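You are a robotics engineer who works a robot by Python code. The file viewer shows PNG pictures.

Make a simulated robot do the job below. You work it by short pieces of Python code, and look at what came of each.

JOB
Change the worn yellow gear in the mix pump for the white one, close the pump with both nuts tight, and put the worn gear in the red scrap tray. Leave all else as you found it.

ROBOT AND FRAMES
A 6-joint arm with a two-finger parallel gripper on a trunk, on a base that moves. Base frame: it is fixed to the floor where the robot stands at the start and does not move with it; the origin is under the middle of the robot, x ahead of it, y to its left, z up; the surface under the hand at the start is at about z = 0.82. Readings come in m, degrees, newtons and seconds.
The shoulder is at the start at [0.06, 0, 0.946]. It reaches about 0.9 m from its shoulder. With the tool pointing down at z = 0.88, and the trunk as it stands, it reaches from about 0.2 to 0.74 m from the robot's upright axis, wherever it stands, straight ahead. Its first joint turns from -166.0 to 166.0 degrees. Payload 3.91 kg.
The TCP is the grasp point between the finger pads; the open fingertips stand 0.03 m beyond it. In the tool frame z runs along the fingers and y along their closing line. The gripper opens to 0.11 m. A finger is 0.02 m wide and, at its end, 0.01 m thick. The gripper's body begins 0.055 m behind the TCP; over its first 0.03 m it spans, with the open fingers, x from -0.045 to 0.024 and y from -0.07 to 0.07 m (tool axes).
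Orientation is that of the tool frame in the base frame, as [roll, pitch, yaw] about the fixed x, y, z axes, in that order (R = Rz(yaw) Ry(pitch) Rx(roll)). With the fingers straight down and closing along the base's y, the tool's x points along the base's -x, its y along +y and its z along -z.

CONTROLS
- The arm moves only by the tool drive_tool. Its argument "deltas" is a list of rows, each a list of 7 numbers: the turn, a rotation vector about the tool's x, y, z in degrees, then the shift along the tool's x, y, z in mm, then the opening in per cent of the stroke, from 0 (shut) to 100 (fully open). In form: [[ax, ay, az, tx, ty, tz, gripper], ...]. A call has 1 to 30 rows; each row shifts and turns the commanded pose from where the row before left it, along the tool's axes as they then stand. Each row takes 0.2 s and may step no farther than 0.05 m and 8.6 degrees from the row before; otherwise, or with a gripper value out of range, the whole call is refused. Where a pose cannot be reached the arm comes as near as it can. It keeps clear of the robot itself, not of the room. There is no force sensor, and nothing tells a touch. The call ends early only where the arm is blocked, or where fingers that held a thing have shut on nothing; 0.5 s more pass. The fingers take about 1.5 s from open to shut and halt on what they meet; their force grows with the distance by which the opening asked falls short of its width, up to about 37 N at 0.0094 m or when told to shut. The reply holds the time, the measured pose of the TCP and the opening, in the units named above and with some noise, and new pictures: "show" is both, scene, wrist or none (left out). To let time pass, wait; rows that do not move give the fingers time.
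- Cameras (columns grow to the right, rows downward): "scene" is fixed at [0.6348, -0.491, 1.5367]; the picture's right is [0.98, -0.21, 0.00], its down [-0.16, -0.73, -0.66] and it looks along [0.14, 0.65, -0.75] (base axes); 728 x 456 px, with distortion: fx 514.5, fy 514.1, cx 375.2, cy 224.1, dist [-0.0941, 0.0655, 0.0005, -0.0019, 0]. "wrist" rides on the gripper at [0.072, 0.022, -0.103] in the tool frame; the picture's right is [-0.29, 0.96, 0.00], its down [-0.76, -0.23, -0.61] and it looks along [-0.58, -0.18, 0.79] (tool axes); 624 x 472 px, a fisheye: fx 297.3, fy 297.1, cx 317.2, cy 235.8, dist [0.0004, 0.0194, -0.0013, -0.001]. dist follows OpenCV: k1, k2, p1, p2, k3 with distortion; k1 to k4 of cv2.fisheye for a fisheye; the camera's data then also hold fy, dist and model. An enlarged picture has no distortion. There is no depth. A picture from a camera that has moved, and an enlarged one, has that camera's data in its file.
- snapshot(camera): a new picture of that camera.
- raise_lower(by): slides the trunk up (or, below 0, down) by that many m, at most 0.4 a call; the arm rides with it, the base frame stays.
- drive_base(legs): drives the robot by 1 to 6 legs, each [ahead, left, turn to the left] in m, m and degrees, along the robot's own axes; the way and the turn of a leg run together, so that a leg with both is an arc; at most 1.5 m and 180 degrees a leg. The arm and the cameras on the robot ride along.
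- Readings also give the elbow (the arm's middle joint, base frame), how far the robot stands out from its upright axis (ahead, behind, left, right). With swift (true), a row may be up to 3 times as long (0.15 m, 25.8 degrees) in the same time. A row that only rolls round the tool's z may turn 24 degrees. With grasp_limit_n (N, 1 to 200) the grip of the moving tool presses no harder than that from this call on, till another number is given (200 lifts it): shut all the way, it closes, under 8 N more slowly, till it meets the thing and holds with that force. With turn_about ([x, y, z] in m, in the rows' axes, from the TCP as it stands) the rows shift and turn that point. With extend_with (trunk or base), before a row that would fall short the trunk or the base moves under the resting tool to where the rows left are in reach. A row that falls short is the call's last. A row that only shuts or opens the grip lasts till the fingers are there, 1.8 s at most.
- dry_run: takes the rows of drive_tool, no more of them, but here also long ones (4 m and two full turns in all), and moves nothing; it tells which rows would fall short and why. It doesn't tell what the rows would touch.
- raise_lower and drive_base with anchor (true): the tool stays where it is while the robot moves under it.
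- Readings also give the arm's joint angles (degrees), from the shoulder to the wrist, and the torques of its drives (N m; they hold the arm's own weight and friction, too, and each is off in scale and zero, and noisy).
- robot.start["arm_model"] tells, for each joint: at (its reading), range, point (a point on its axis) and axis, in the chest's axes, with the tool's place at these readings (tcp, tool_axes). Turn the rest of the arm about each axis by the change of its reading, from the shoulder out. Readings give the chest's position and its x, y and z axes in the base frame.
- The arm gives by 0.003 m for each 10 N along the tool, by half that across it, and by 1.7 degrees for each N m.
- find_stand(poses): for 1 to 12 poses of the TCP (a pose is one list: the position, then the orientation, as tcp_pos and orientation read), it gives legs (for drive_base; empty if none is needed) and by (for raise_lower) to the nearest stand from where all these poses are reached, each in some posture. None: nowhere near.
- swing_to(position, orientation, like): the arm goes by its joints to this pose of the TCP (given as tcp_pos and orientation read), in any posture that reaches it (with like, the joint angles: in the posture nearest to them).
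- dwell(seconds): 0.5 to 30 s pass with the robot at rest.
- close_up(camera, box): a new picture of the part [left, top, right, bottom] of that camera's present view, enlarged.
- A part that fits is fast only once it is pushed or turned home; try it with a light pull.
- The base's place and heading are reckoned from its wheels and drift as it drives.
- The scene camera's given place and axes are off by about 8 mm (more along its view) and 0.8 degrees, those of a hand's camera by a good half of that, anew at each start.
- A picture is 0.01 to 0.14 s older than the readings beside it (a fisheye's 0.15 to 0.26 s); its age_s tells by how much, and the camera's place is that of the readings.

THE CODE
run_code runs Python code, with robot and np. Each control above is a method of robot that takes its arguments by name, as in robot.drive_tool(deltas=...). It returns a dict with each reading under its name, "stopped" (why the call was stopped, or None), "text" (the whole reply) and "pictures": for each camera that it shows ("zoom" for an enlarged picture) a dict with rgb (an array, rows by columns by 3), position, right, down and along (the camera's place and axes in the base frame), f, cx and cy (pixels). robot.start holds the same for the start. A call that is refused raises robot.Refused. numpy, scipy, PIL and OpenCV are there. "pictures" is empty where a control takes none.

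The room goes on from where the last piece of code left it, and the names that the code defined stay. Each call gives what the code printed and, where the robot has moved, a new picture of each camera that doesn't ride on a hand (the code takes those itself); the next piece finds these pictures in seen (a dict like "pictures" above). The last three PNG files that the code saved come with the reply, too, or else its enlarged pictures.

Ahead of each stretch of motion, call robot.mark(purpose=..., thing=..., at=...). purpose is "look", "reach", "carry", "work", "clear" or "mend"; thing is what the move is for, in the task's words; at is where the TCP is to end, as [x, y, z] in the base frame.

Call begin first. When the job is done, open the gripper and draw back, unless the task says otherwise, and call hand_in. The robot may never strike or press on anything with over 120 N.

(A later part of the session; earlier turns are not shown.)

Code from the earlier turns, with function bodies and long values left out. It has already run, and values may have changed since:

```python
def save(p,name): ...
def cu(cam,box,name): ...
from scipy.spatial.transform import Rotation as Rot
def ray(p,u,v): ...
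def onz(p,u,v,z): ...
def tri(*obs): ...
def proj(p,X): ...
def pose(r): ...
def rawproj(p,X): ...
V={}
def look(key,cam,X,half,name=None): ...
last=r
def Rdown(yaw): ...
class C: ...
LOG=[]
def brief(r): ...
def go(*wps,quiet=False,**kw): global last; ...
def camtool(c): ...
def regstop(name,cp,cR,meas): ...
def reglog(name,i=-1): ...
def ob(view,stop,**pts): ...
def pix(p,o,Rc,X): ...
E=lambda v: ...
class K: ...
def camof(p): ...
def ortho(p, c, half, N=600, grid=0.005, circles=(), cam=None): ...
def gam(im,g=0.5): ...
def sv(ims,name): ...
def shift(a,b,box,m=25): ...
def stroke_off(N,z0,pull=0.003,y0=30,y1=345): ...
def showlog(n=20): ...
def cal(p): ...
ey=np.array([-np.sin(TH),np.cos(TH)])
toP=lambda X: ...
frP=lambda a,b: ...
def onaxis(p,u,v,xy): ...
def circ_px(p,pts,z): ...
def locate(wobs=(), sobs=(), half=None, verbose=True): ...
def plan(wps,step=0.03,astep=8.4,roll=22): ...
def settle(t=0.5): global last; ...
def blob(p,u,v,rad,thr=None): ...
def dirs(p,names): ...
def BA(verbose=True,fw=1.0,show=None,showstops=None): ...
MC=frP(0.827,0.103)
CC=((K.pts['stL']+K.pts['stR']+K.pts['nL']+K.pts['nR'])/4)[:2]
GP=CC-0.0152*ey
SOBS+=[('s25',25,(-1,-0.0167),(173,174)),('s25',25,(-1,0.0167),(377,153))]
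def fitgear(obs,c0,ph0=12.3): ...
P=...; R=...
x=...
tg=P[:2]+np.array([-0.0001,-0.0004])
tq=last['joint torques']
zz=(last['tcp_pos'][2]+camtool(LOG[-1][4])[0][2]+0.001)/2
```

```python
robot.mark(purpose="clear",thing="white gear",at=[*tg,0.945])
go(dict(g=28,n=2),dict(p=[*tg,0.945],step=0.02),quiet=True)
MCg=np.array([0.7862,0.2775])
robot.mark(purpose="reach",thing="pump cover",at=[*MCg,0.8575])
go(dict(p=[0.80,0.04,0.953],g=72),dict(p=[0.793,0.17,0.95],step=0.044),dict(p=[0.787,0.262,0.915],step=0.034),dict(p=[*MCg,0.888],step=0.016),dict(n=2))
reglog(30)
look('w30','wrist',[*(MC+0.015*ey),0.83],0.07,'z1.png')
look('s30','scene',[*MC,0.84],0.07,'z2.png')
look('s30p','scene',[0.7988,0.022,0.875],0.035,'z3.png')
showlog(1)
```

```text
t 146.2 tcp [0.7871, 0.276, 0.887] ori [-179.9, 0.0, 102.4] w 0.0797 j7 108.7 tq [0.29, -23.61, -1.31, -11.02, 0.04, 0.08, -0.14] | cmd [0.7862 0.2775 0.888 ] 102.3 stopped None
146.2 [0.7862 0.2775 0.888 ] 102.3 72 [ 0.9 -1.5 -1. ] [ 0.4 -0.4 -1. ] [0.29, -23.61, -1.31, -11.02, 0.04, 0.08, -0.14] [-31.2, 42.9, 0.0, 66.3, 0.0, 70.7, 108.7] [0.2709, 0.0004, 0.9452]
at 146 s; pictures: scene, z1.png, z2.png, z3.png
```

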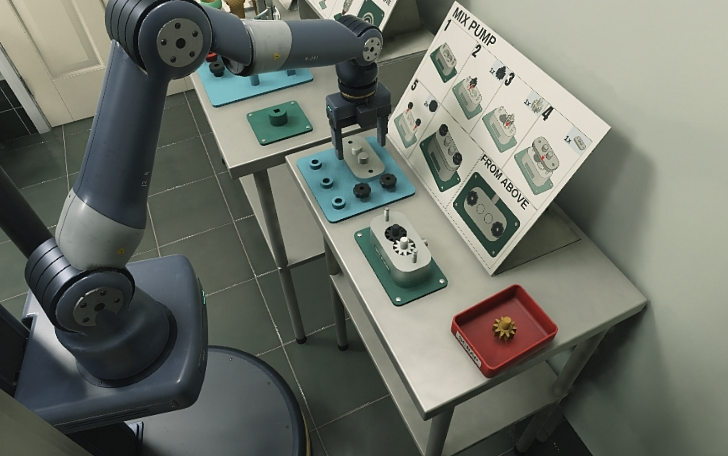

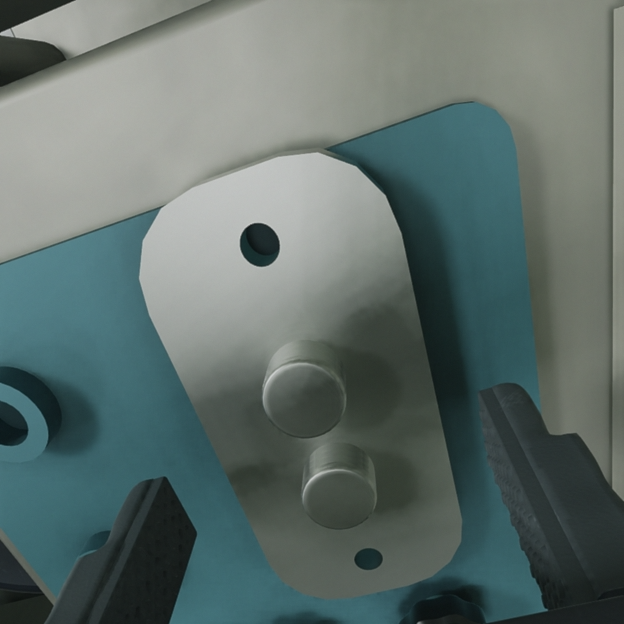

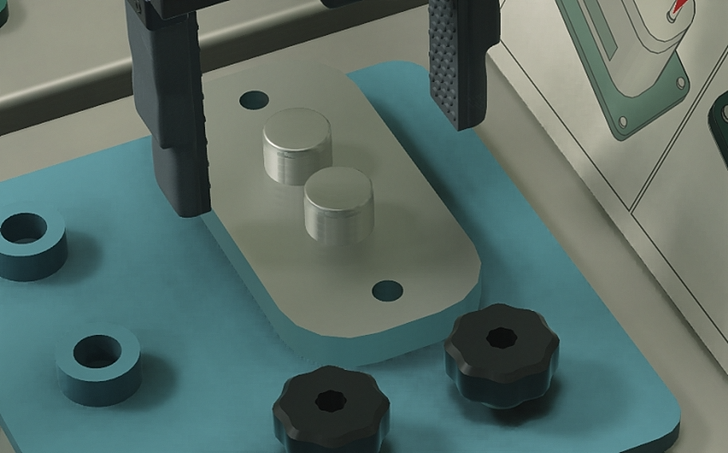

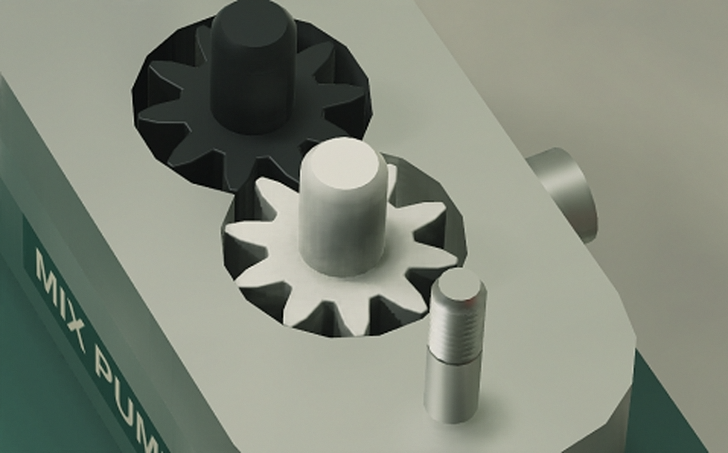

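```python
ob('w30',30,cL=(259.5,245),cR=(368.5,559),cbL=(304,400),cbR=(339,499.5))
ob('s30','s',cL=(254,100),cR=(387.5,290.5),cbL=(297,129),cbR=(339.5,188),mL=(331,401),r3=(23.5,228))
ob('w20',20,cL=(262.5,250),cR=(366,530))
SOBS+=[('s30',30,(-1,0.0398),(458,131)),('s30',30,(1,0.0398),(429,95))]
BA(showstops=[20,30],show=['cL','cR','cbL','cbR','stL','stR','mL'])
P,R,_=K.S[30]; cc=(K.pts['cL']+K.pts['cR'])/2; d=K.pts['cL']-K.pts['cR']; print(cc,R.T@(cc-P),np.degrees(np.arctan2(d[1],d[0])),np.linalg.norm(d),Rot.from_matrix(R).as_euler('xyz',degrees=True))
```

```text
cost 102.23087529746711 mount [ 0.0021  0.0034 -0.0008] [-0.0521 -0.1185 -0.4784] sd [0.0004 0.0004 0.0008] scene [ 0.0117  0.0011 -0.0141] [-0.0202  0.7785 -0.8621] 
off [ 0.0001 -0.0001 -0.0001] [0.0792 0.058  0.0947] 0.009675146641625916 0.029982981429214375 0.0009552585625799785
20 [0.7859 0.2775 0.8571] [-0.0001  0.0004  0.0002] [ 0.0494 -0.0044  0.0756]
30 [0.7866 0.2769 0.8872] [ 0.0003 -0.0006 -0.0006] [-0.0664  0.0392 -0.0293]
cL [0.7749 0.3269 0.8394] [0.0004 0.0004 0.0009]
cR [0.7963 0.2314 0.8392] [0.0003 0.0004 0.0008]
cbL [0.7824 0.2941 0.8529] [0.0004 0.0004 0.0009]
cbR [0.7891 0.2643 0.853 ] [0.0004 0.0005 0.0009]
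mL [0.7684 0.1816 0.8476] [0.0003 0.0004 0.0008]
stL [0.7887 0.0731 0.8996] [0.0002 0.0003 0.0008]
stR [ 0.8098 -0.0229  0.8993] [0.0003 0.0003 0.0008]
('s17', 'stR', array([-0.2, -2.7]))
('w16r', 'gt', array([-2.1,  2.6]))
('w4', -1, -0.0229, array([-0.2,  1.6]))
('s4', -1, -0.0229, array([1.6, 0.9]))
('s2f', -1, 0.055, array([-1.6,  0.3]))
('s21', -1, 0.01635, array([-1.6,  0. ]))
('s21', 1, 0.01635, array([-3.6,  0.3]))
('s25', -1, -0.0167, array([3.2, 0.4]))
('s25', -1, 0.0167, array([ 4.4, -0.1]))
[0.7856 0.2792 0.8393] [ 0.0024 -0.0004  0.0479] 102.62119827993887 0.09778736826132624 [-179.9078   -0.0332  102.3654]
at 146 s; pictures: none, as the robot has not moved
```

```python
C.p=P.copy(); MCg=np.array([0.7857,0.2788])
go(dict(p=[*MCg,0.868],yaw=102.5,step=0.01),dict(p=[*MCg,0.8592],step=0.005),dict(g=0,n=2))
robot.mark(purpose="carry",thing="pump cover onto the pump",at=[*CC,0.903])
go(dict(p=[*MCg,0.885],step=0.013),dict(p=[0.787,0.25,0.925],step=0.026),dict(p=[0.791,0.18,0.955],step=0.038),dict(p=[0.7985,0.04,0.955],step=0.036,yaw=102.2),dict(p=[*CC,0.950],step=0.008),dict(p=[*CC,0.938],step=0.006),dict(n=2))
reglog(31)
look('w31','wrist',[0.795,0.04,0.88],0.075,'z1.png')
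look('s31','scene',[0.805,0.0,0.90],0.05,'z2.png')
look('w31h','wrist',K.pts['stL']+[0,0,0.012],0.02,'z3.png')
showlog(2)
```

```text
t 148.5 tcp [0.7851, 0.2793, 0.8619] ori [-179.9, 0.2, 102.5] w 0.0638 j7 109.1 tq [1.23, -23.93, -0.93, -11.21, -0.23, 0.21, -0.21] | cmd [0.7857 0.2788 0.8592] 102.5 stopped None
t 152.2 tcp [0.7999, 0.0252, 0.9387] ori [179.8, 0.2, 102.5] w 0.0638 j7 80.7 tq [1.07, -23.13, -0.33, -13.61, -0.16, 0.2, -0.1] | cmd [0.7992 0.0251 0.938 ] 102.2 stopped None
148.5 [0.7857 0.2788 0.8592] 102.5 0 [-0.6  0.5  2.7] [-0.4  0.6 -0.9] [1.23, -23.93, -0.93, -11.21, -0.23, 0.21, -0.21] [-31.6, 45.0, 0.0, 67.9, -0.1, 67.2, 109.1] [0.2709, 0.0005, 0.9452]
152.2 [0.7992 0.0251 0.938 ] 102.2 0 [0.7 0.1 0.7] [-0.   0.5 -1.9] [1.07, -23.13, -0.33, -13.61, -0.16, 0.2, -0.1] [-3.1, 30.3, 0.0, 77.6, -0.1, 71.9, 80.7] [0.2716, -0.0007, 0.9452]
at 152 s; pictures: scene, z1.png, z2.png, z3.png
```

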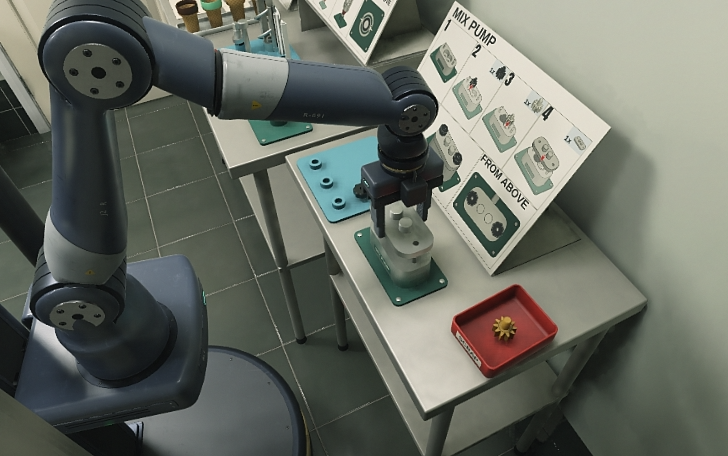

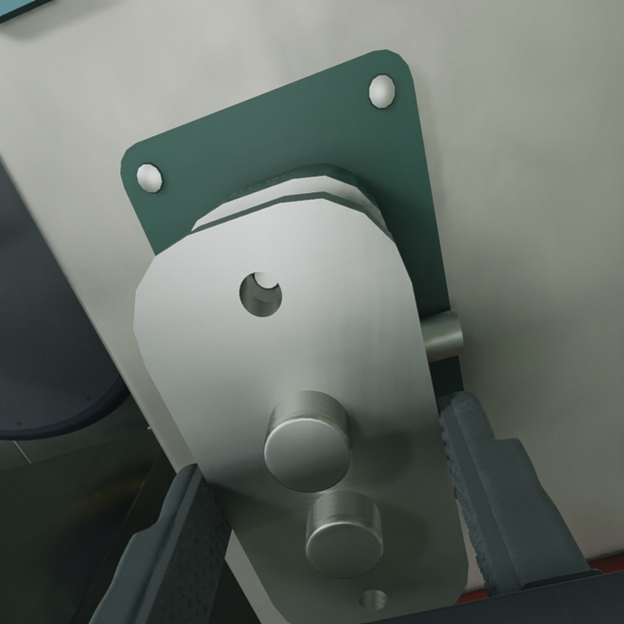

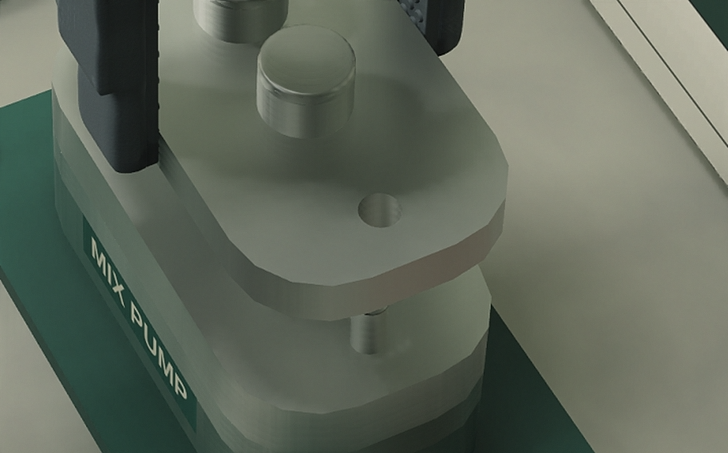

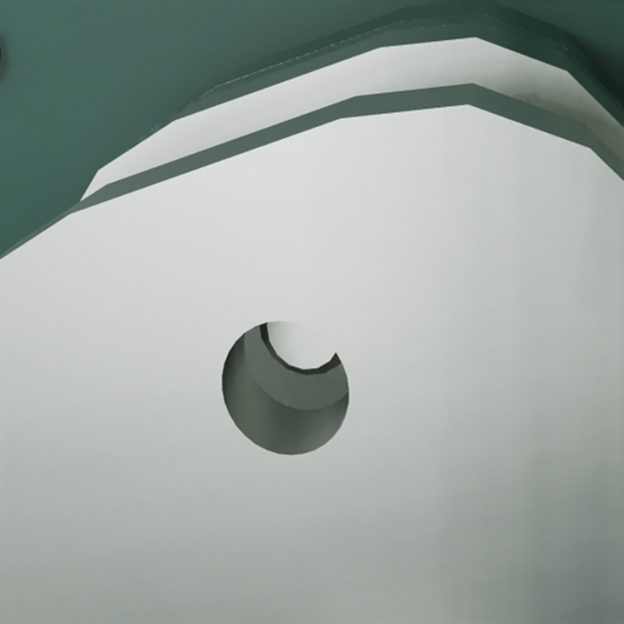

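```python
P,R=locate([('w31','sFL',(149.5,178)),('w31','sBL',(382,91)),('w31h','stL',(304,326))])
hR,e=tri((cal(V['w31']),373.5,600),(cal(V['s31']),380,210)); bR_,e2=tri((cal(V['w31']),344,547),(cal(V['s31']),306.5,59))
hL=onz(cal(V['w31h']),285.5,388.5,hR[2]); print('hR',hR,e,hR-K.pts['stR'],'\nhL',hL,hL-K.pts['stL'],'\nbR',bR_,e2,bR_-K.pts['bR'])
sv([ortho(V['w31h'],K.pts['stL']+[0,0,dz],0.012,400,circles=[rr]) for dz,rr in ((0,0.003),(hR[2]-0.8996-0.012,0.0046),(hR[2]-0.8996,0.0046))],'z1.png')
```

```text
actual [0.7997 0.0247 0.9377] minus cmd mm [ 0.48 -0.39 -0.28] rot [-0.05 -0.18  0.16] res [ 0.2 -0.4  0.1 -0.3 -0.   0.4]
hR [ 0.8104 -0.0231  0.9168] [0.0001, 0.0001] [ 0.0006 -0.0001  0.0175] 
hL [0.7891 0.0726 0.9168] [ 0.0004 -0.0005  0.0172] 
bR [0.8031 0.0106 0.9298] [0.0, 0.0] [0.0005 0.0002 0.0328]
at 152 s; pictures: z1.png
```

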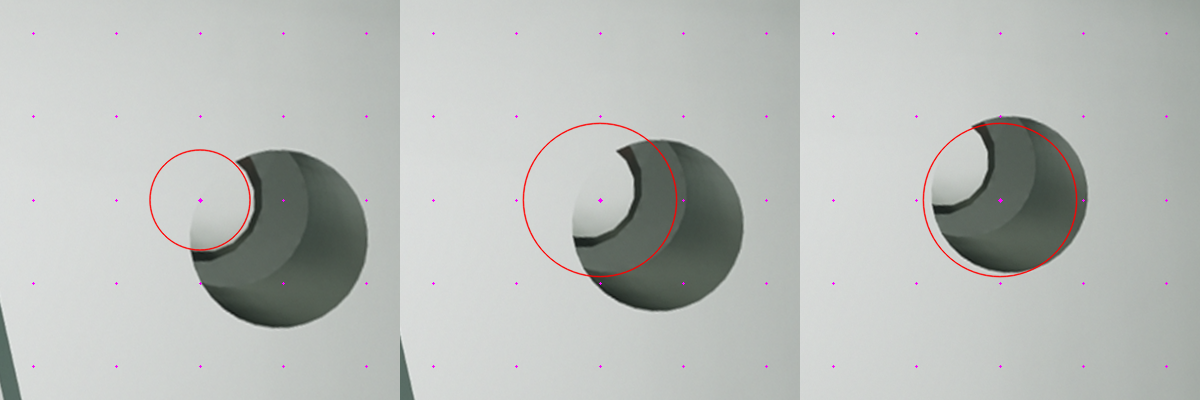

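```python
C.p=P.copy(); tg=P[:2]+np.array([-0.0005,0.0003])
go(dict(p=[*tg,0.9345],step=0.004),dict(p=[*tg,0.9270],step=0.0025))
tq=last['joint torques']; print(tq[1]+tq[3])
if tq[1]+tq[3]<-31:
    go(dict(p=[*tg,0.9160],step=0.003)); tq=last['joint torques']; print(tq[1]+tq[3])
    if tq[1]+tq[3]<-31:
        go(dict(p=[*tg,0.9025],step=0.003),dict(n=1))
look('w32','wrist',[0.795,0.04,0.87],0.07,'z1.png')
look('s32','scene',[0.7988,0.025,0.88],0.06,'z2.png')
showlog(3)
```

```text
t 153.8 tcp [0.7994, 0.0266, 0.9285] ori [179.8, 0.3, 102.4] w 0.0638 j7 80.8 tq [0.53, -21.93, -0.96, -13.95, 0.09, 0.27, -0.02] | cmd [0.7992 0.025  0.927 ] 102.2 stopped None
-35.879999999999995
t 154.8 tcp [0.7978, 0.0246, 0.9177] ori [179.7, -0.1, 102.4] w 0.0638 j7 80.6 tq [0.26, -20.18, -1.05, -10.02, -0.05, 0.17, -0.25] | cmd [0.7992 0.025  0.916 ] 102.2 stopped None
-30.2
152.2 [0.7992 0.0251 0.938 ] 102.2 0 [0.7 0.1 0.7] [-0.   0.5 -1.9] [1.07, -23.13, -0.33, -13.61, -0.16, 0.2, -0.1] [-3.1, 30.3, 0.0, 77.6, -0.1, 71.9, 80.7] [0.2716, -0.0007, 0.9452]
153.8 [0.7992 0.025  0.927 ] 102.2 0 [0.2 1.6 1.5] [-0.6  1.5  0.5] [0.53, -21.93, -0.96, -13.95, 0.09, 0.27, -0.02] [-3.2, 30.7, 0.0, 78.8, -0.1, 70.2, 80.8] [0.2717, -0.0008, 0.9452]
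154.8 [0.7992 0.025  0.916 ] 102.2 0 [-1.4 -0.4  1.7] [-0.9  0.3  1.6] [0.26, -20.18, -1.05, -10.02, -0.05, 0.17, -0.25] [-3.1, 31.4, 0.0, 79.6, 0.1, 68.7, 80.6] [0.2715, -0.0008, 0.9453]
at 155 s; pictures: scene, z1.png, z2.png
```

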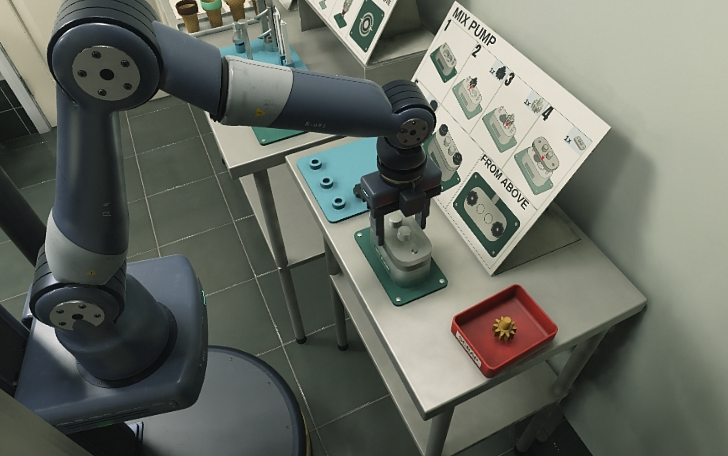

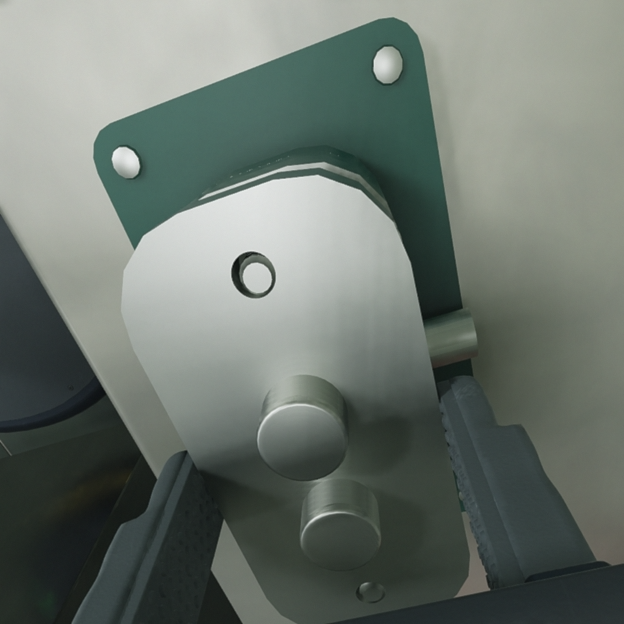

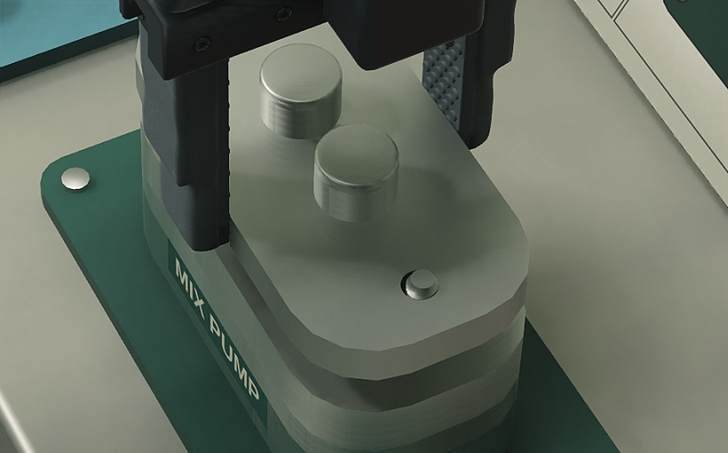

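```python
P,R=locate([('w32','sFL',(126.5,162)),('w32','sBL',(388,65)),('w32','stL',(257,277.5)),('w32','stR',(372,595))])
hR,e=tri((cal(V['w32']),370.5,592.5),(cal(V['s32']),419.5,284.5)); bR_,e2=tri((cal(V['w32']),340.5,541),(cal(V['s32']),356.5,154)); bL_,e3=tri((cal(V['w32']),302,442),(cal(V['s32']),301,72))
hL=onz(cal(V['w32']),253.5,275,hR[2]); print('hR',hR,e,hR-K.pts['stR'],'\nhL',hL,hL-K.pts['stL'],'\nbR',bR_,e2,bR_-K.pts['bR'],'\nbL',bL_,e3,bL_-K.pts['bL'])
```

```text
actual [0.7985 0.0253 0.9188] minus cmd mm [-0.74  0.26  2.79] rot [ 0.14 -0.18  0.17] res [-0.6 -0.   0.6 -0.6 -0.2 -0.2  0.6  1.6]
hR [ 0.8092 -0.0228  0.8973] [0.0, 0.0] [-0.0007  0.0002 -0.002 ] 
hL [0.7878 0.073  0.8973] [-0.0009 -0.0001 -0.0023] 
bR [0.8018 0.0103 0.9111] [0.0001, 0.0001] [-0.0008 -0.0002  0.0141] 
bL [0.7952 0.0401 0.9112] [0.0, 0.0] [-0.0008 -0.0002  0.0143]
at 155 s; pictures: none, as the robot has not moved
```

```python
tg=tg+np.array([0.0009,0.0001])
go(dict(p=[*tg,0.9172],n=2),dict(p=[*tg,0.9150],n=1),dict(n=1))
look('w33','wrist',[0.795,0.04,0.87],0.07,'z1.png')
look('s33','scene',[0.7988,0.025,0.88],0.06,'z2.png')
showlog(1)
```

```text
t 155.7 tcp [0.7981, 0.0247, 0.9174] ori [179.8, -0.3, 102.6] w 0.0638 j7 80.3 tq [0.63, -18.95, -1.67, -10.49, -0.1, -0.52, -0.1] | cmd [0.8001 0.0251 0.915 ] 102.2 stopped None
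155.7 [0.8001 0.0251 0.915 ] 102.2 0 [-2.  -0.4  2.4] [-2.2  0.5  1.7] [0.63, -18.95, -1.67, -10.49, -0.1, -0.52, -0.1] [-3.0, 31.6, 0.0, 79.3, 0.4, 68.9, 80.3] [0.2712, -0.0009, 0.9454]
at 156 s; pictures: scene, z1.png, z2.png
```

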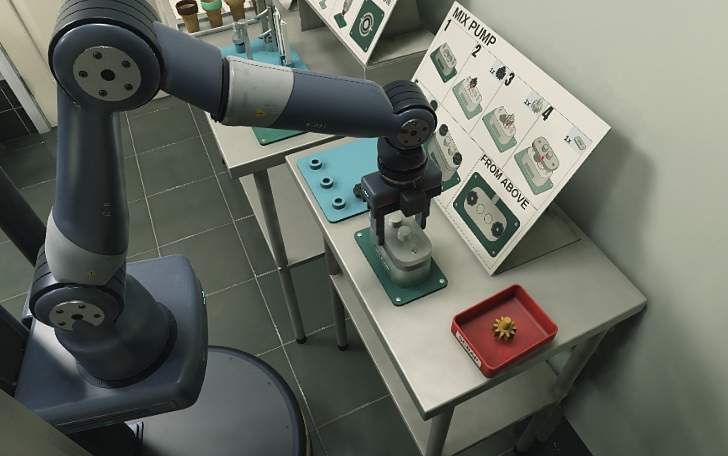

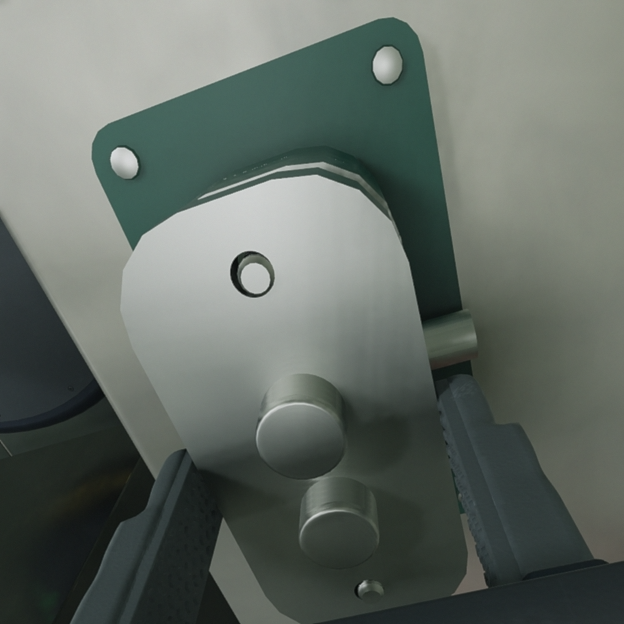

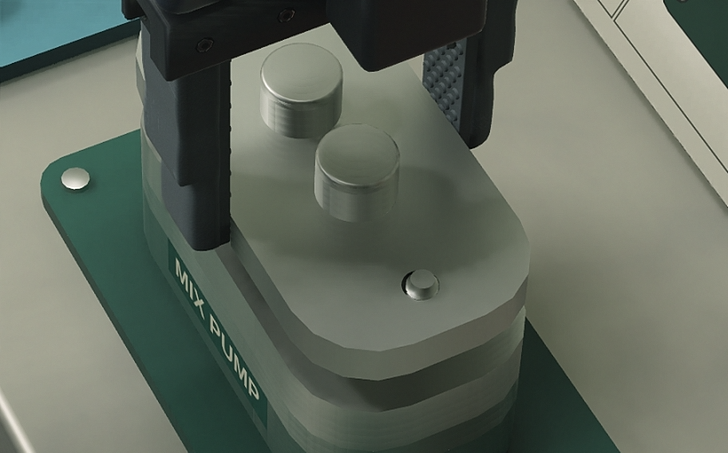

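```python
robot.mark(purpose="mend",thing="pump cover (caught above its seat)",at=[0.7994,0.0252,0.903])
tg=np.array([0.7995,0.0252])
go(dict(p=[*tg,0.9210],n=2),dict(n=2))
look('w34','wrist',[0.795,0.04,0.87],0.07,'z1.png')
look('s34','scene',[0.805,0.0,0.89],0.04,'z2.png')
look('w34h','wrist',K.pts['stL'],0.02,'z3.png')
showlog(1)
```

```text
t 156.6 tcp [0.7993, 0.026, 0.9211] ori [179.8, 0.3, 102.4] w 0.0638 j7 81.0 tq [0.41, -24.03, -0.42, -13.57, 0.25, 0.31, -0.37] | cmd [0.7995 0.0252 0.921 ] 102.2 stopped None
156.6 [0.7995 0.0252 0.921 ] 102.2 0 [-0.2  0.8  0.1] [-1.3  1.6 -0.7] [0.41, -24.03, -0.42, -13.57, 0.25, 0.31, -0.37] [-3.3, 31.2, 0.0, 79.3, -0.2, 69.2, 81.0] [0.2717, -0.0009, 0.9452]
at 157 s; pictures: scene, z1.png, z2.png, z3.png
```

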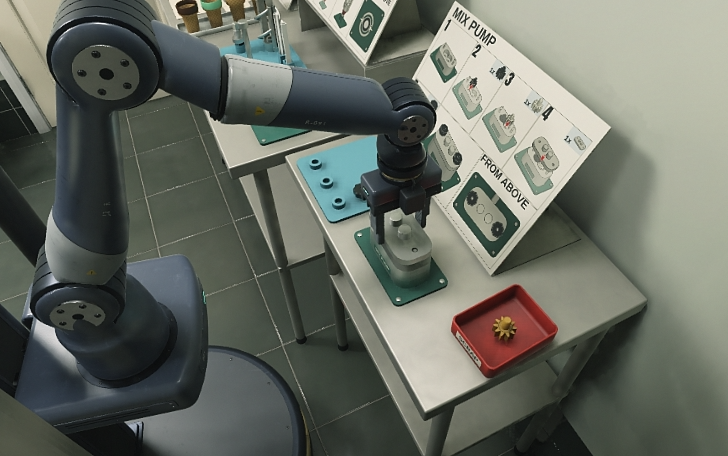

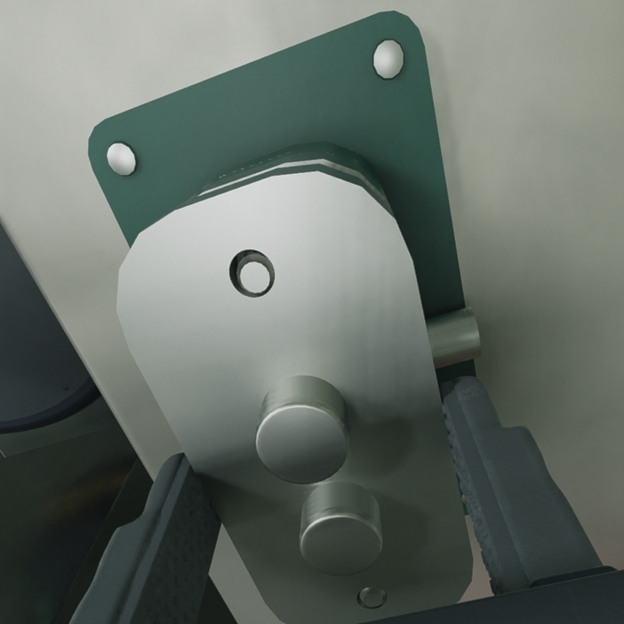

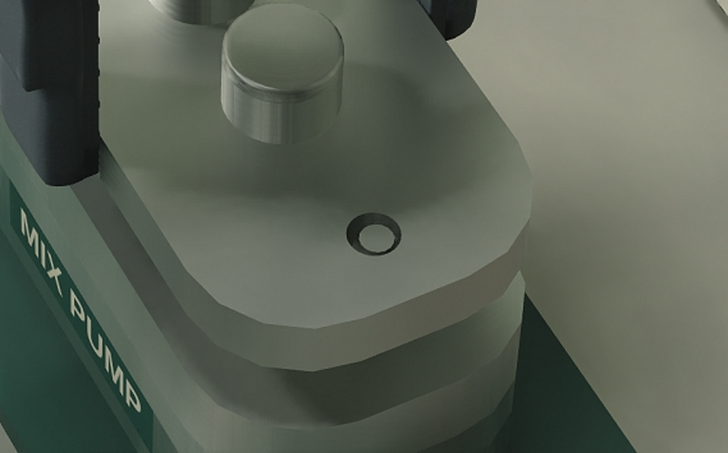

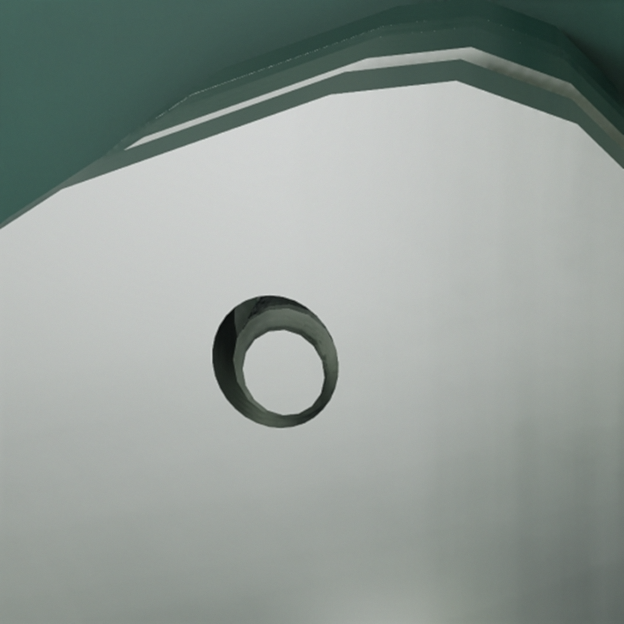

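```python
tg=tg+np.array([0.0006,-0.0009])
go(dict(p=[*tg,0.9208],n=1),dict(n=2))
look('s35','scene',[0.805,0.0,0.89],0.04,'z2.png')
look('w35h','wrist',K.pts['stL'],0.02,'z3.png')
showlog(1)
```

```text
t 157.4 tcp [0.7985, 0.0253, 0.9209] ori [179.8, 0.1, 102.5] w 0.0638 j7 80.7 tq [1.91, -21.97, -0.65, -13.29, -0.09, 0.23, -0.11] | cmd [0.8001 0.0243 0.9208] 102.2 stopped None
157.4 [0.8001 0.0243 0.9208] 102.2 0 [-1.6  1.   0.1] [-0.7  1.   0.4] [1.91, -21.97, -0.65, -13.29, -0.09, 0.23, -0.11] [-3.2, 31.3, 0.0, 79.1, -0.1, 69.3, 80.7] [0.2716, -0.0007, 0.9452]
at 157 s; pictures: scene, z2.png, z3.png
```

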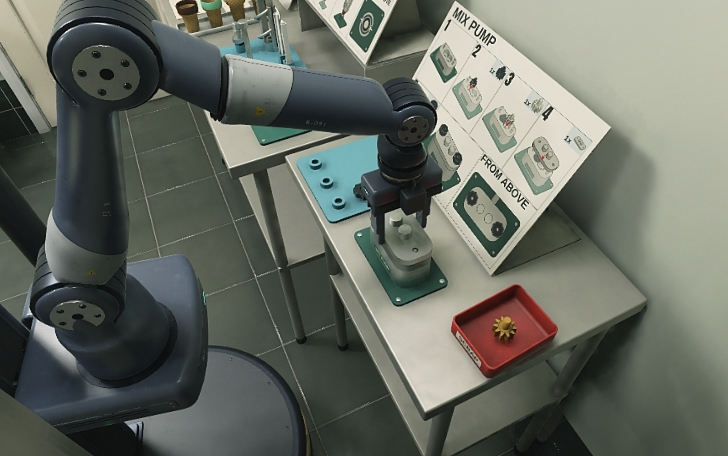

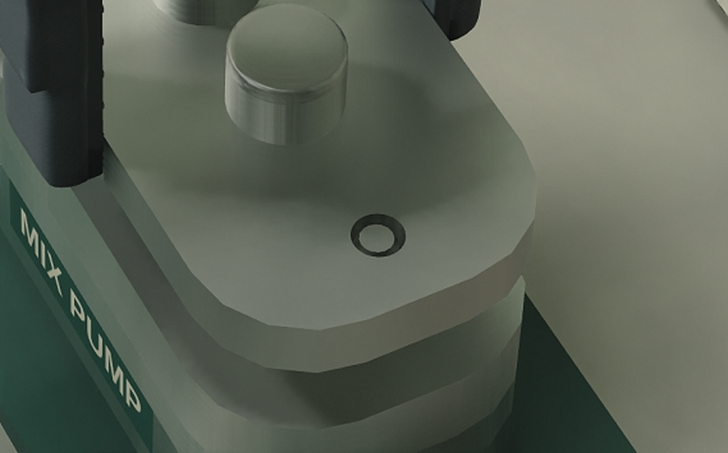

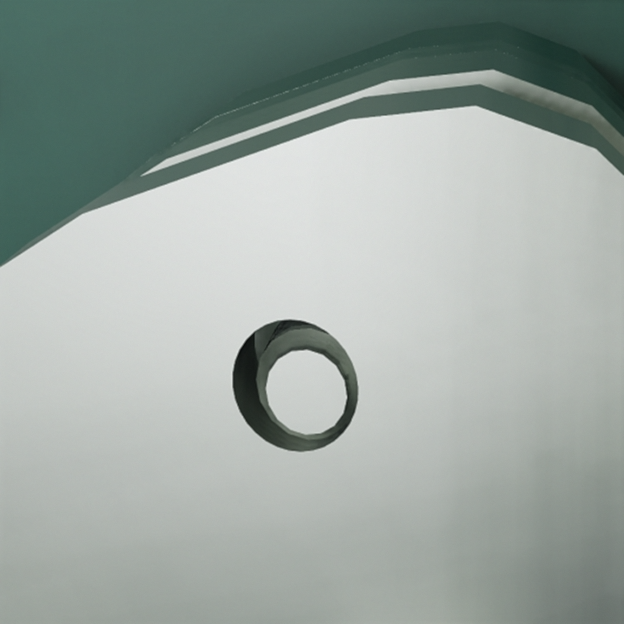

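```python
tg=tg+np.array([0.0003,-0.0006])
go(dict(p=[*tg,0.9203],yaw=101.6,n=1),dict(n=2))
look('s36','scene',[0.805,0.0,0.89],0.04,'z2.png')
look('w36h','wrist',K.pts['stL'],0.02,'z3.png')
showlog(1)
```

```text
t 158.1 tcp [0.7995, 0.0249, 0.9222] ori [-180.0, 0.1, 101.6] w 0.0638 j7 81.6 tq [0.63, -23.51, -0.6, -13.48, -0.06, 0.18, -0.23] | cmd [0.8004 0.0238 0.9203] 101.6 stopped None
158.1 [0.8004 0.0238 0.9203] 101.6 0 [-0.9  1.1  1.9] [-1.4  1.5 -0.8] [0.63, -23.51, -0.6, -13.48, -0.06, 0.18, -0.23] [-3.1, 31.3, 0.0, 79.1, -0.1, 69.5, 81.6] [0.2716, -0.0007, 0.9452]
at 158 s; pictures: scene, z2.png, z3.png
```

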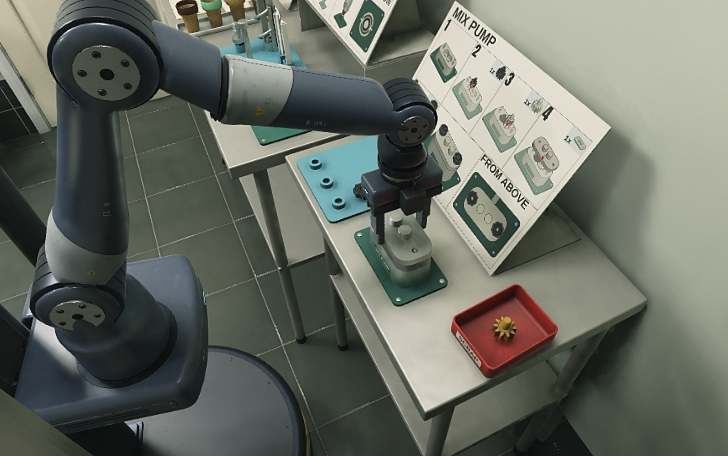

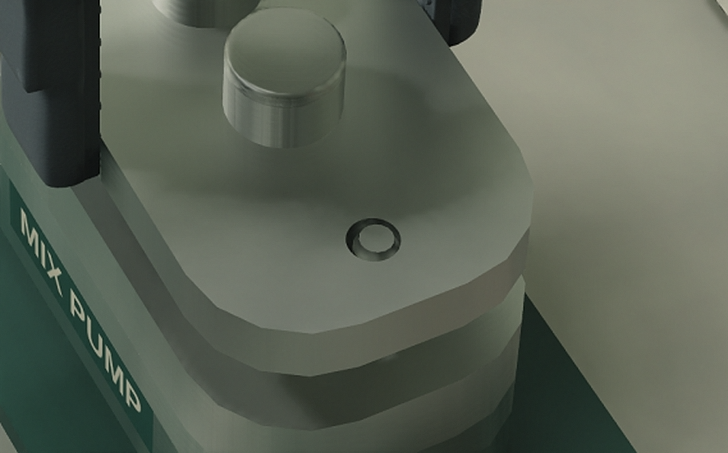

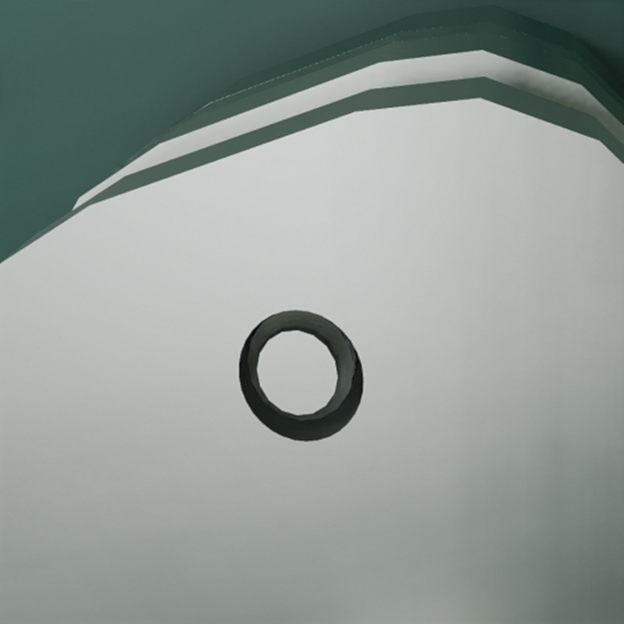

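```python
tg=tg+np.array([0.0001,0.0])
go(dict(p=[*tg,0.9195],yaw=101.9,n=1),dict(p=[*tg,0.9145],step=0.0015))
tq=last['joint torques']; print(tq[1]+tq[3])
if tq[1]+tq[3]<-32.5:
    go(dict(p=[*tg,0.9025],step=0.003),dict(n=1))
look('s37','scene',[0.805,0.0,0.89],0.04,'z2.png')
look('w37h','wrist',K.pts['stL'],0.02,'z3.png')
showlog(2)
```

```text
t 159.4 tcp [0.7997, 0.0243, 0.9184] ori [179.8, -0.6, 102.0] w 0.0638 j7 80.5 tq [0.57, -17.83, -0.81, -9.62, -0.18, 0.49, -0.22] | cmd [0.8005 0.0237 0.9145] 101.9 stopped None
-27.449999999999996
158.1 [0.8004 0.0238 0.9203] 101.6 0 [-0.9  1.1  1.9] [-1.4  1.5 -0.8] [0.63, -23.51, -0.6, -13.48, -0.06, 0.18, -0.23] [-3.1, 31.3, 0.0, 79.1, -0.1, 69.5, 81.6] [0.2716, -0.0007, 0.9452]
159.4 [0.8005 0.0237 0.9145] 101.9 0 [-0.8  0.6  3.9] [-1.4  0.8  2.1] [0.57, -17.83, -0.81, -9.62, -0.18, 0.49, -0.22] [-2.8, 31.7, 0.0, 79.1, 0.6, 69.1, 80.5] [0.2714, -0.0008, 0.9454]
at 159 s; pictures: scene, z2.png, z3.png
```

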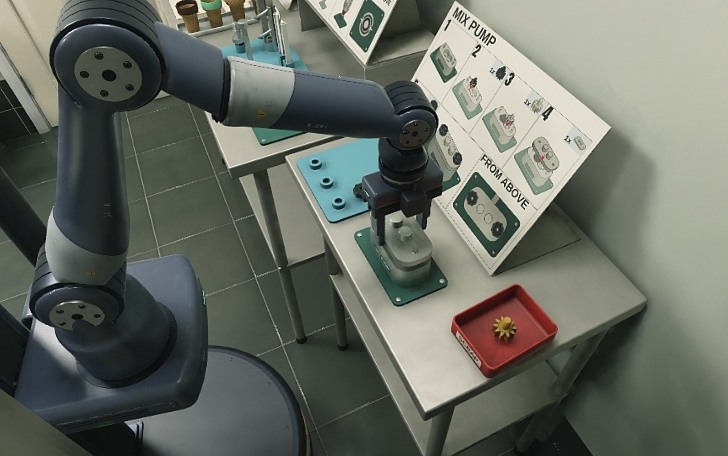

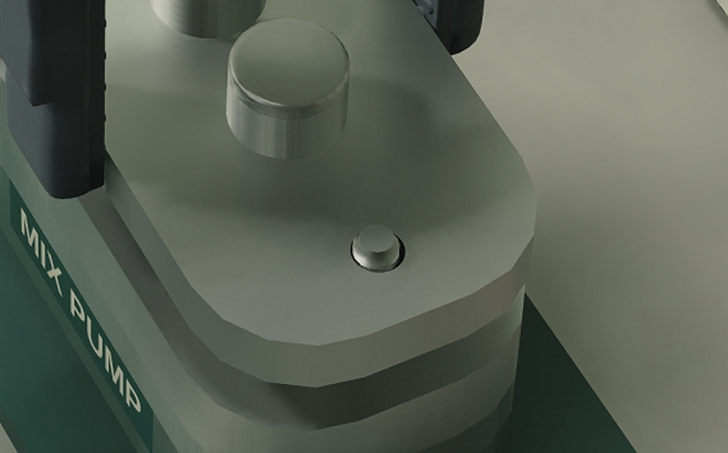

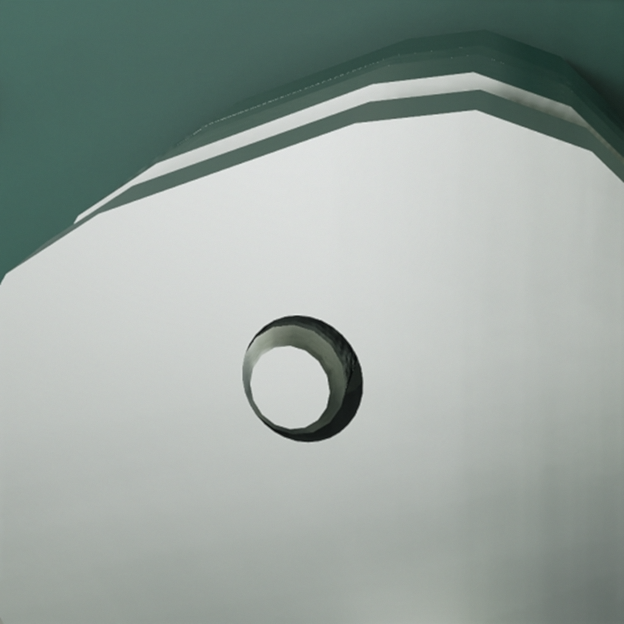

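```python
tg=np.array([0.7996,0.0240])
go(dict(p=[0.8002,0.0239,0.9172],yaw=102.0,n=1),dict(p=[*tg,0.9168],yaw=102.1,n=3),dict(n=2))
look('s38','scene',[0.805,0.0,0.89],0.04,'z2.png')
look('w38h','wrist',K.pts['stL'],0.02,'z3.png')
showlog(1)
```

```text
t 160.7 tcp [0.798, 0.0244, 0.917] ori [179.9, 0.0, 102.3] w 0.0638 j7 80.8 tq [2.22, -23.03, -0.29, -11.87, -0.09, 0.51, -0.04] | cmd [0.7996 0.024  0.9168] 102.1 stopped None
160.7 [0.7996 0.024  0.9168] 102.1 0 [-1.6  0.4  0.2] [ 0.8  2.1 -0.4] [2.22, -23.03, -0.29, -11.87, -0.09, 0.51, -0.04] [-3.1, 31.5, 0.0, 79.5, 0.0, 68.8, 80.8] [0.2717, -0.0007, 0.9452]
at 161 s; pictures: scene, z2.png, z3.png
```

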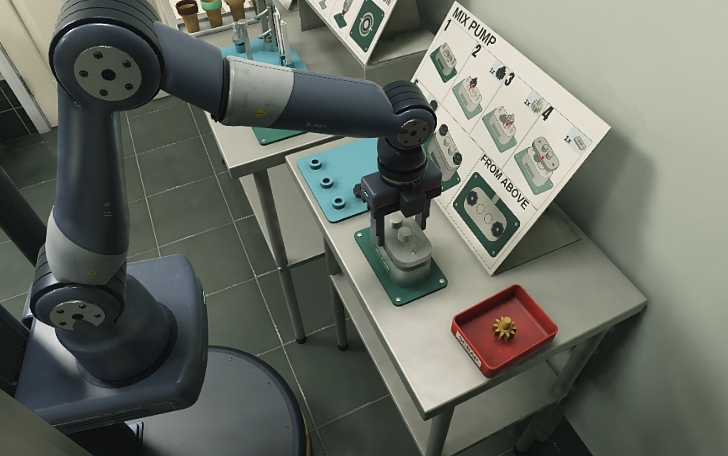

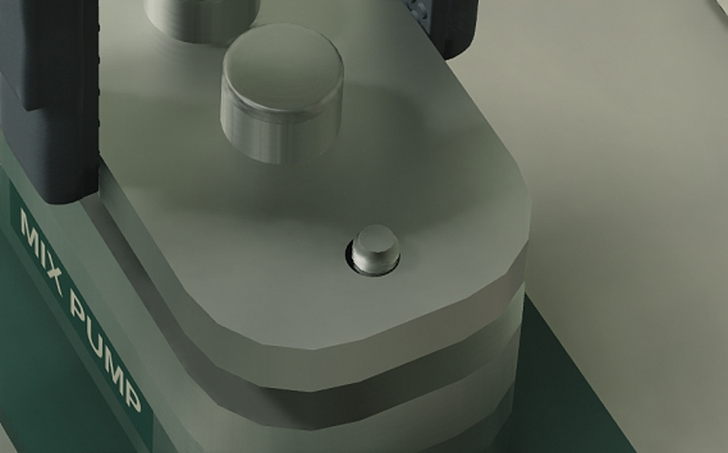

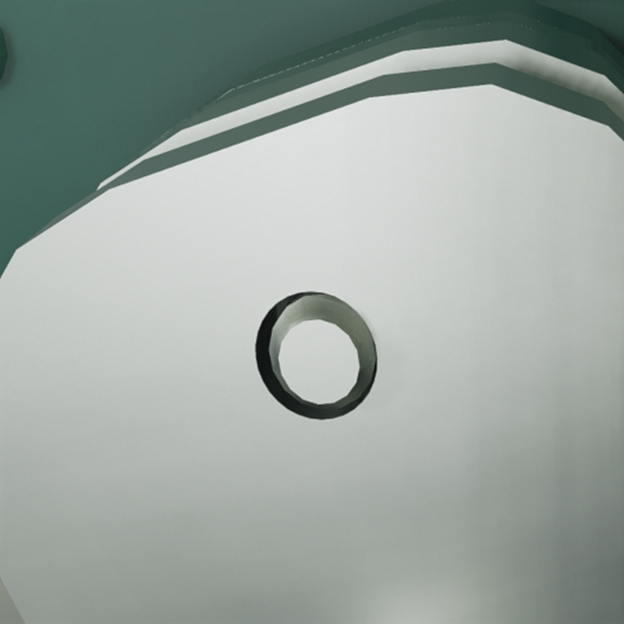

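```python
robot.mark(purpose="carry",thing="pump cover onto the pump",at=[0.7995,0.025,0.903])
tg=np.array([0.7998,0.0240])
go(dict(p=[*tg,0.9118],step=0.0025))
tq=last['joint torques']; print(tq[1]+tq[3])
if tq[1]+tq[3]<-31:
    go(dict(p=[*tg,0.9025],step=0.003),dict(n=1))
look('w39','wrist',[0.795,0.04,0.87],0.07,'z1.png')
look('s39','scene',[0.7988,0.025,0.88],0.06,'z2.png')
showlog(2)
```

```text
t 161.7 tcp [0.8, 0.0245, 0.9129] ori [-180.0, 0.0, 102.2] w 0.0638 j7 80.9 tq [0.06, -23.15, -0.66, -13.79, -0.1, 0.29, -0.06] | cmd [0.7998 0.024  0.9118] 102.1 stopped None
-36.94
t 162.8 tcp [0.7987, 0.0258, 0.9049] ori [-180.0, 0.4, 102.1] w 0.0638 j7 81.4 tq [1.55, -20.11, 0.26, -11.96, 0.67, 0.17, -0.1] | cmd [0.7998 0.024  0.9025] 102.1 stopped None
161.7 [0.7998 0.024  0.9118] 102.1 0 [0.2 0.5 1.1] [-0.7  1.5 -0.7] [0.06, -23.15, -0.66, -13.79, -0.1, 0.29, -0.06] [-3.1, 32.0, 0.0, 79.7, 0.0, 68.2, 80.9] [0.2717, -0.0008, 0.9452]
162.8 [0.7998 0.024  0.9025] 102.1 0 [-1.1  1.8  2.4] [-1.2  3.1  1.6] [1.55, -20.11, 0.26, -11.96, 0.67, 0.17, -0.1] [-3.4, 32.5, 0.0, 80.4, -0.4, 67.0, 81.4] [0.2715, -0.0008, 0.9453]
at 163 s; pictures: scene, z1.png, z2.png
```

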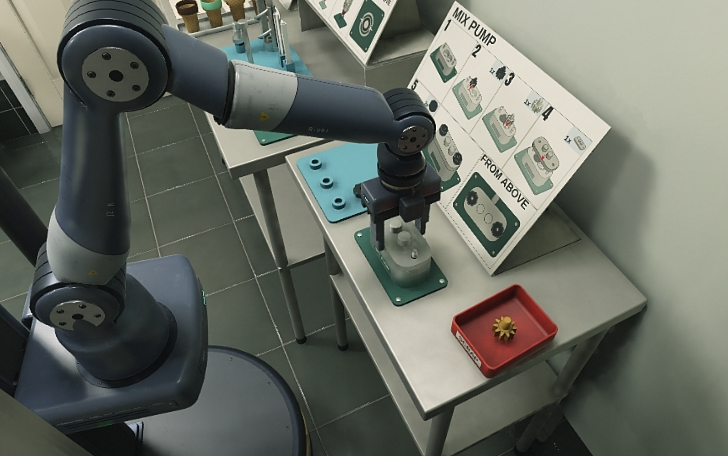

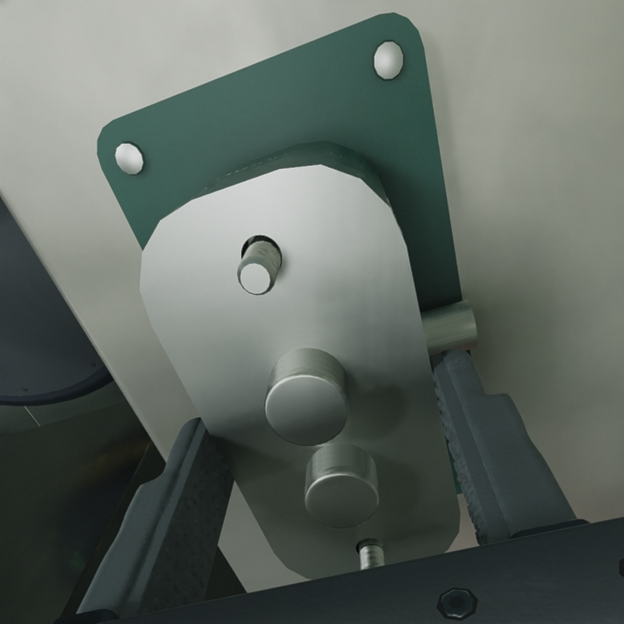

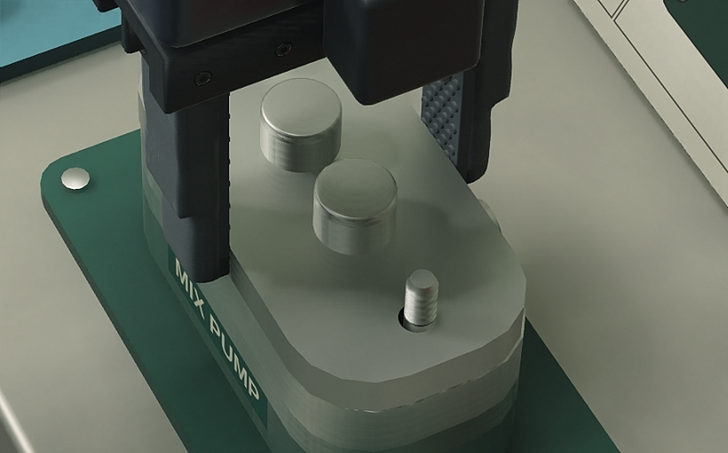

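```python
robot.mark(purpose="clear",thing="pump cover",at=[*tg,0.945])
go(dict(g=72,n=2),dict(p=[*tg,0.946],step=0.022),quiet=True)
MLg=K.pts['mL'][:2].copy()
robot.mark(purpose="reach",thing="left pump nut",at=[*MLg,0.869])
go(dict(p=[0.778,0.14,0.952],yaw=160,g=42),dict(p=[0.77,0.175,0.925],yaw=184,step=0.02),dict(p=[*MLg,0.890],yaw=192.3,step=0.018),dict(n=2))
reglog(40)
look('w40','wrist',[0.765,0.15,0.835],0.07,'z1.png')
look('s40','scene',[*MLg,0.85],0.04,'z2.png')
look('s40p','scene',[0.7988,0.025,0.88],0.06,'z3.png')
showlog(2)
```

```text
t 167.9 tcp [0.7669, 0.1818, 0.8916] ori [179.8, 0.0, -167.7] w 0.0458 j7 10.3 tq [0.18, -19.6, -1.19, -9.6, -0.02, 0.0, -0.04] | cmd [0.7684 0.1816 0.89  ] 192.3 stopped None
164.7 [0.7998 0.024  0.946 ] 102.1 72 [-1.2  0.8  0.3] [-2.8  2.5 -1.3] [-0.04, -17.27, -0.46, -10.3, -0.12, 0.31, -0.09] [-3.1, 29.6, 0.0, 77.1, 0.0, 73.1, 81.0] [0.2713, -0.0008, 0.9452]
167.9 [0.7684 0.1816 0.89  ] 192.3 42 [-1.5  0.2  1.6] [-2.   1.4  0.6] [0.18, -19.6, -1.19, -9.6, -0.02, 0.0, -0.04] [-22.7, 34.1, 0.0, 80.3, 0.1, 65.4, 10.3] [0.2712, -0.0004, 0.9453]
at 168 s; pictures: scene, z1.png, z2.png, z3.png
```

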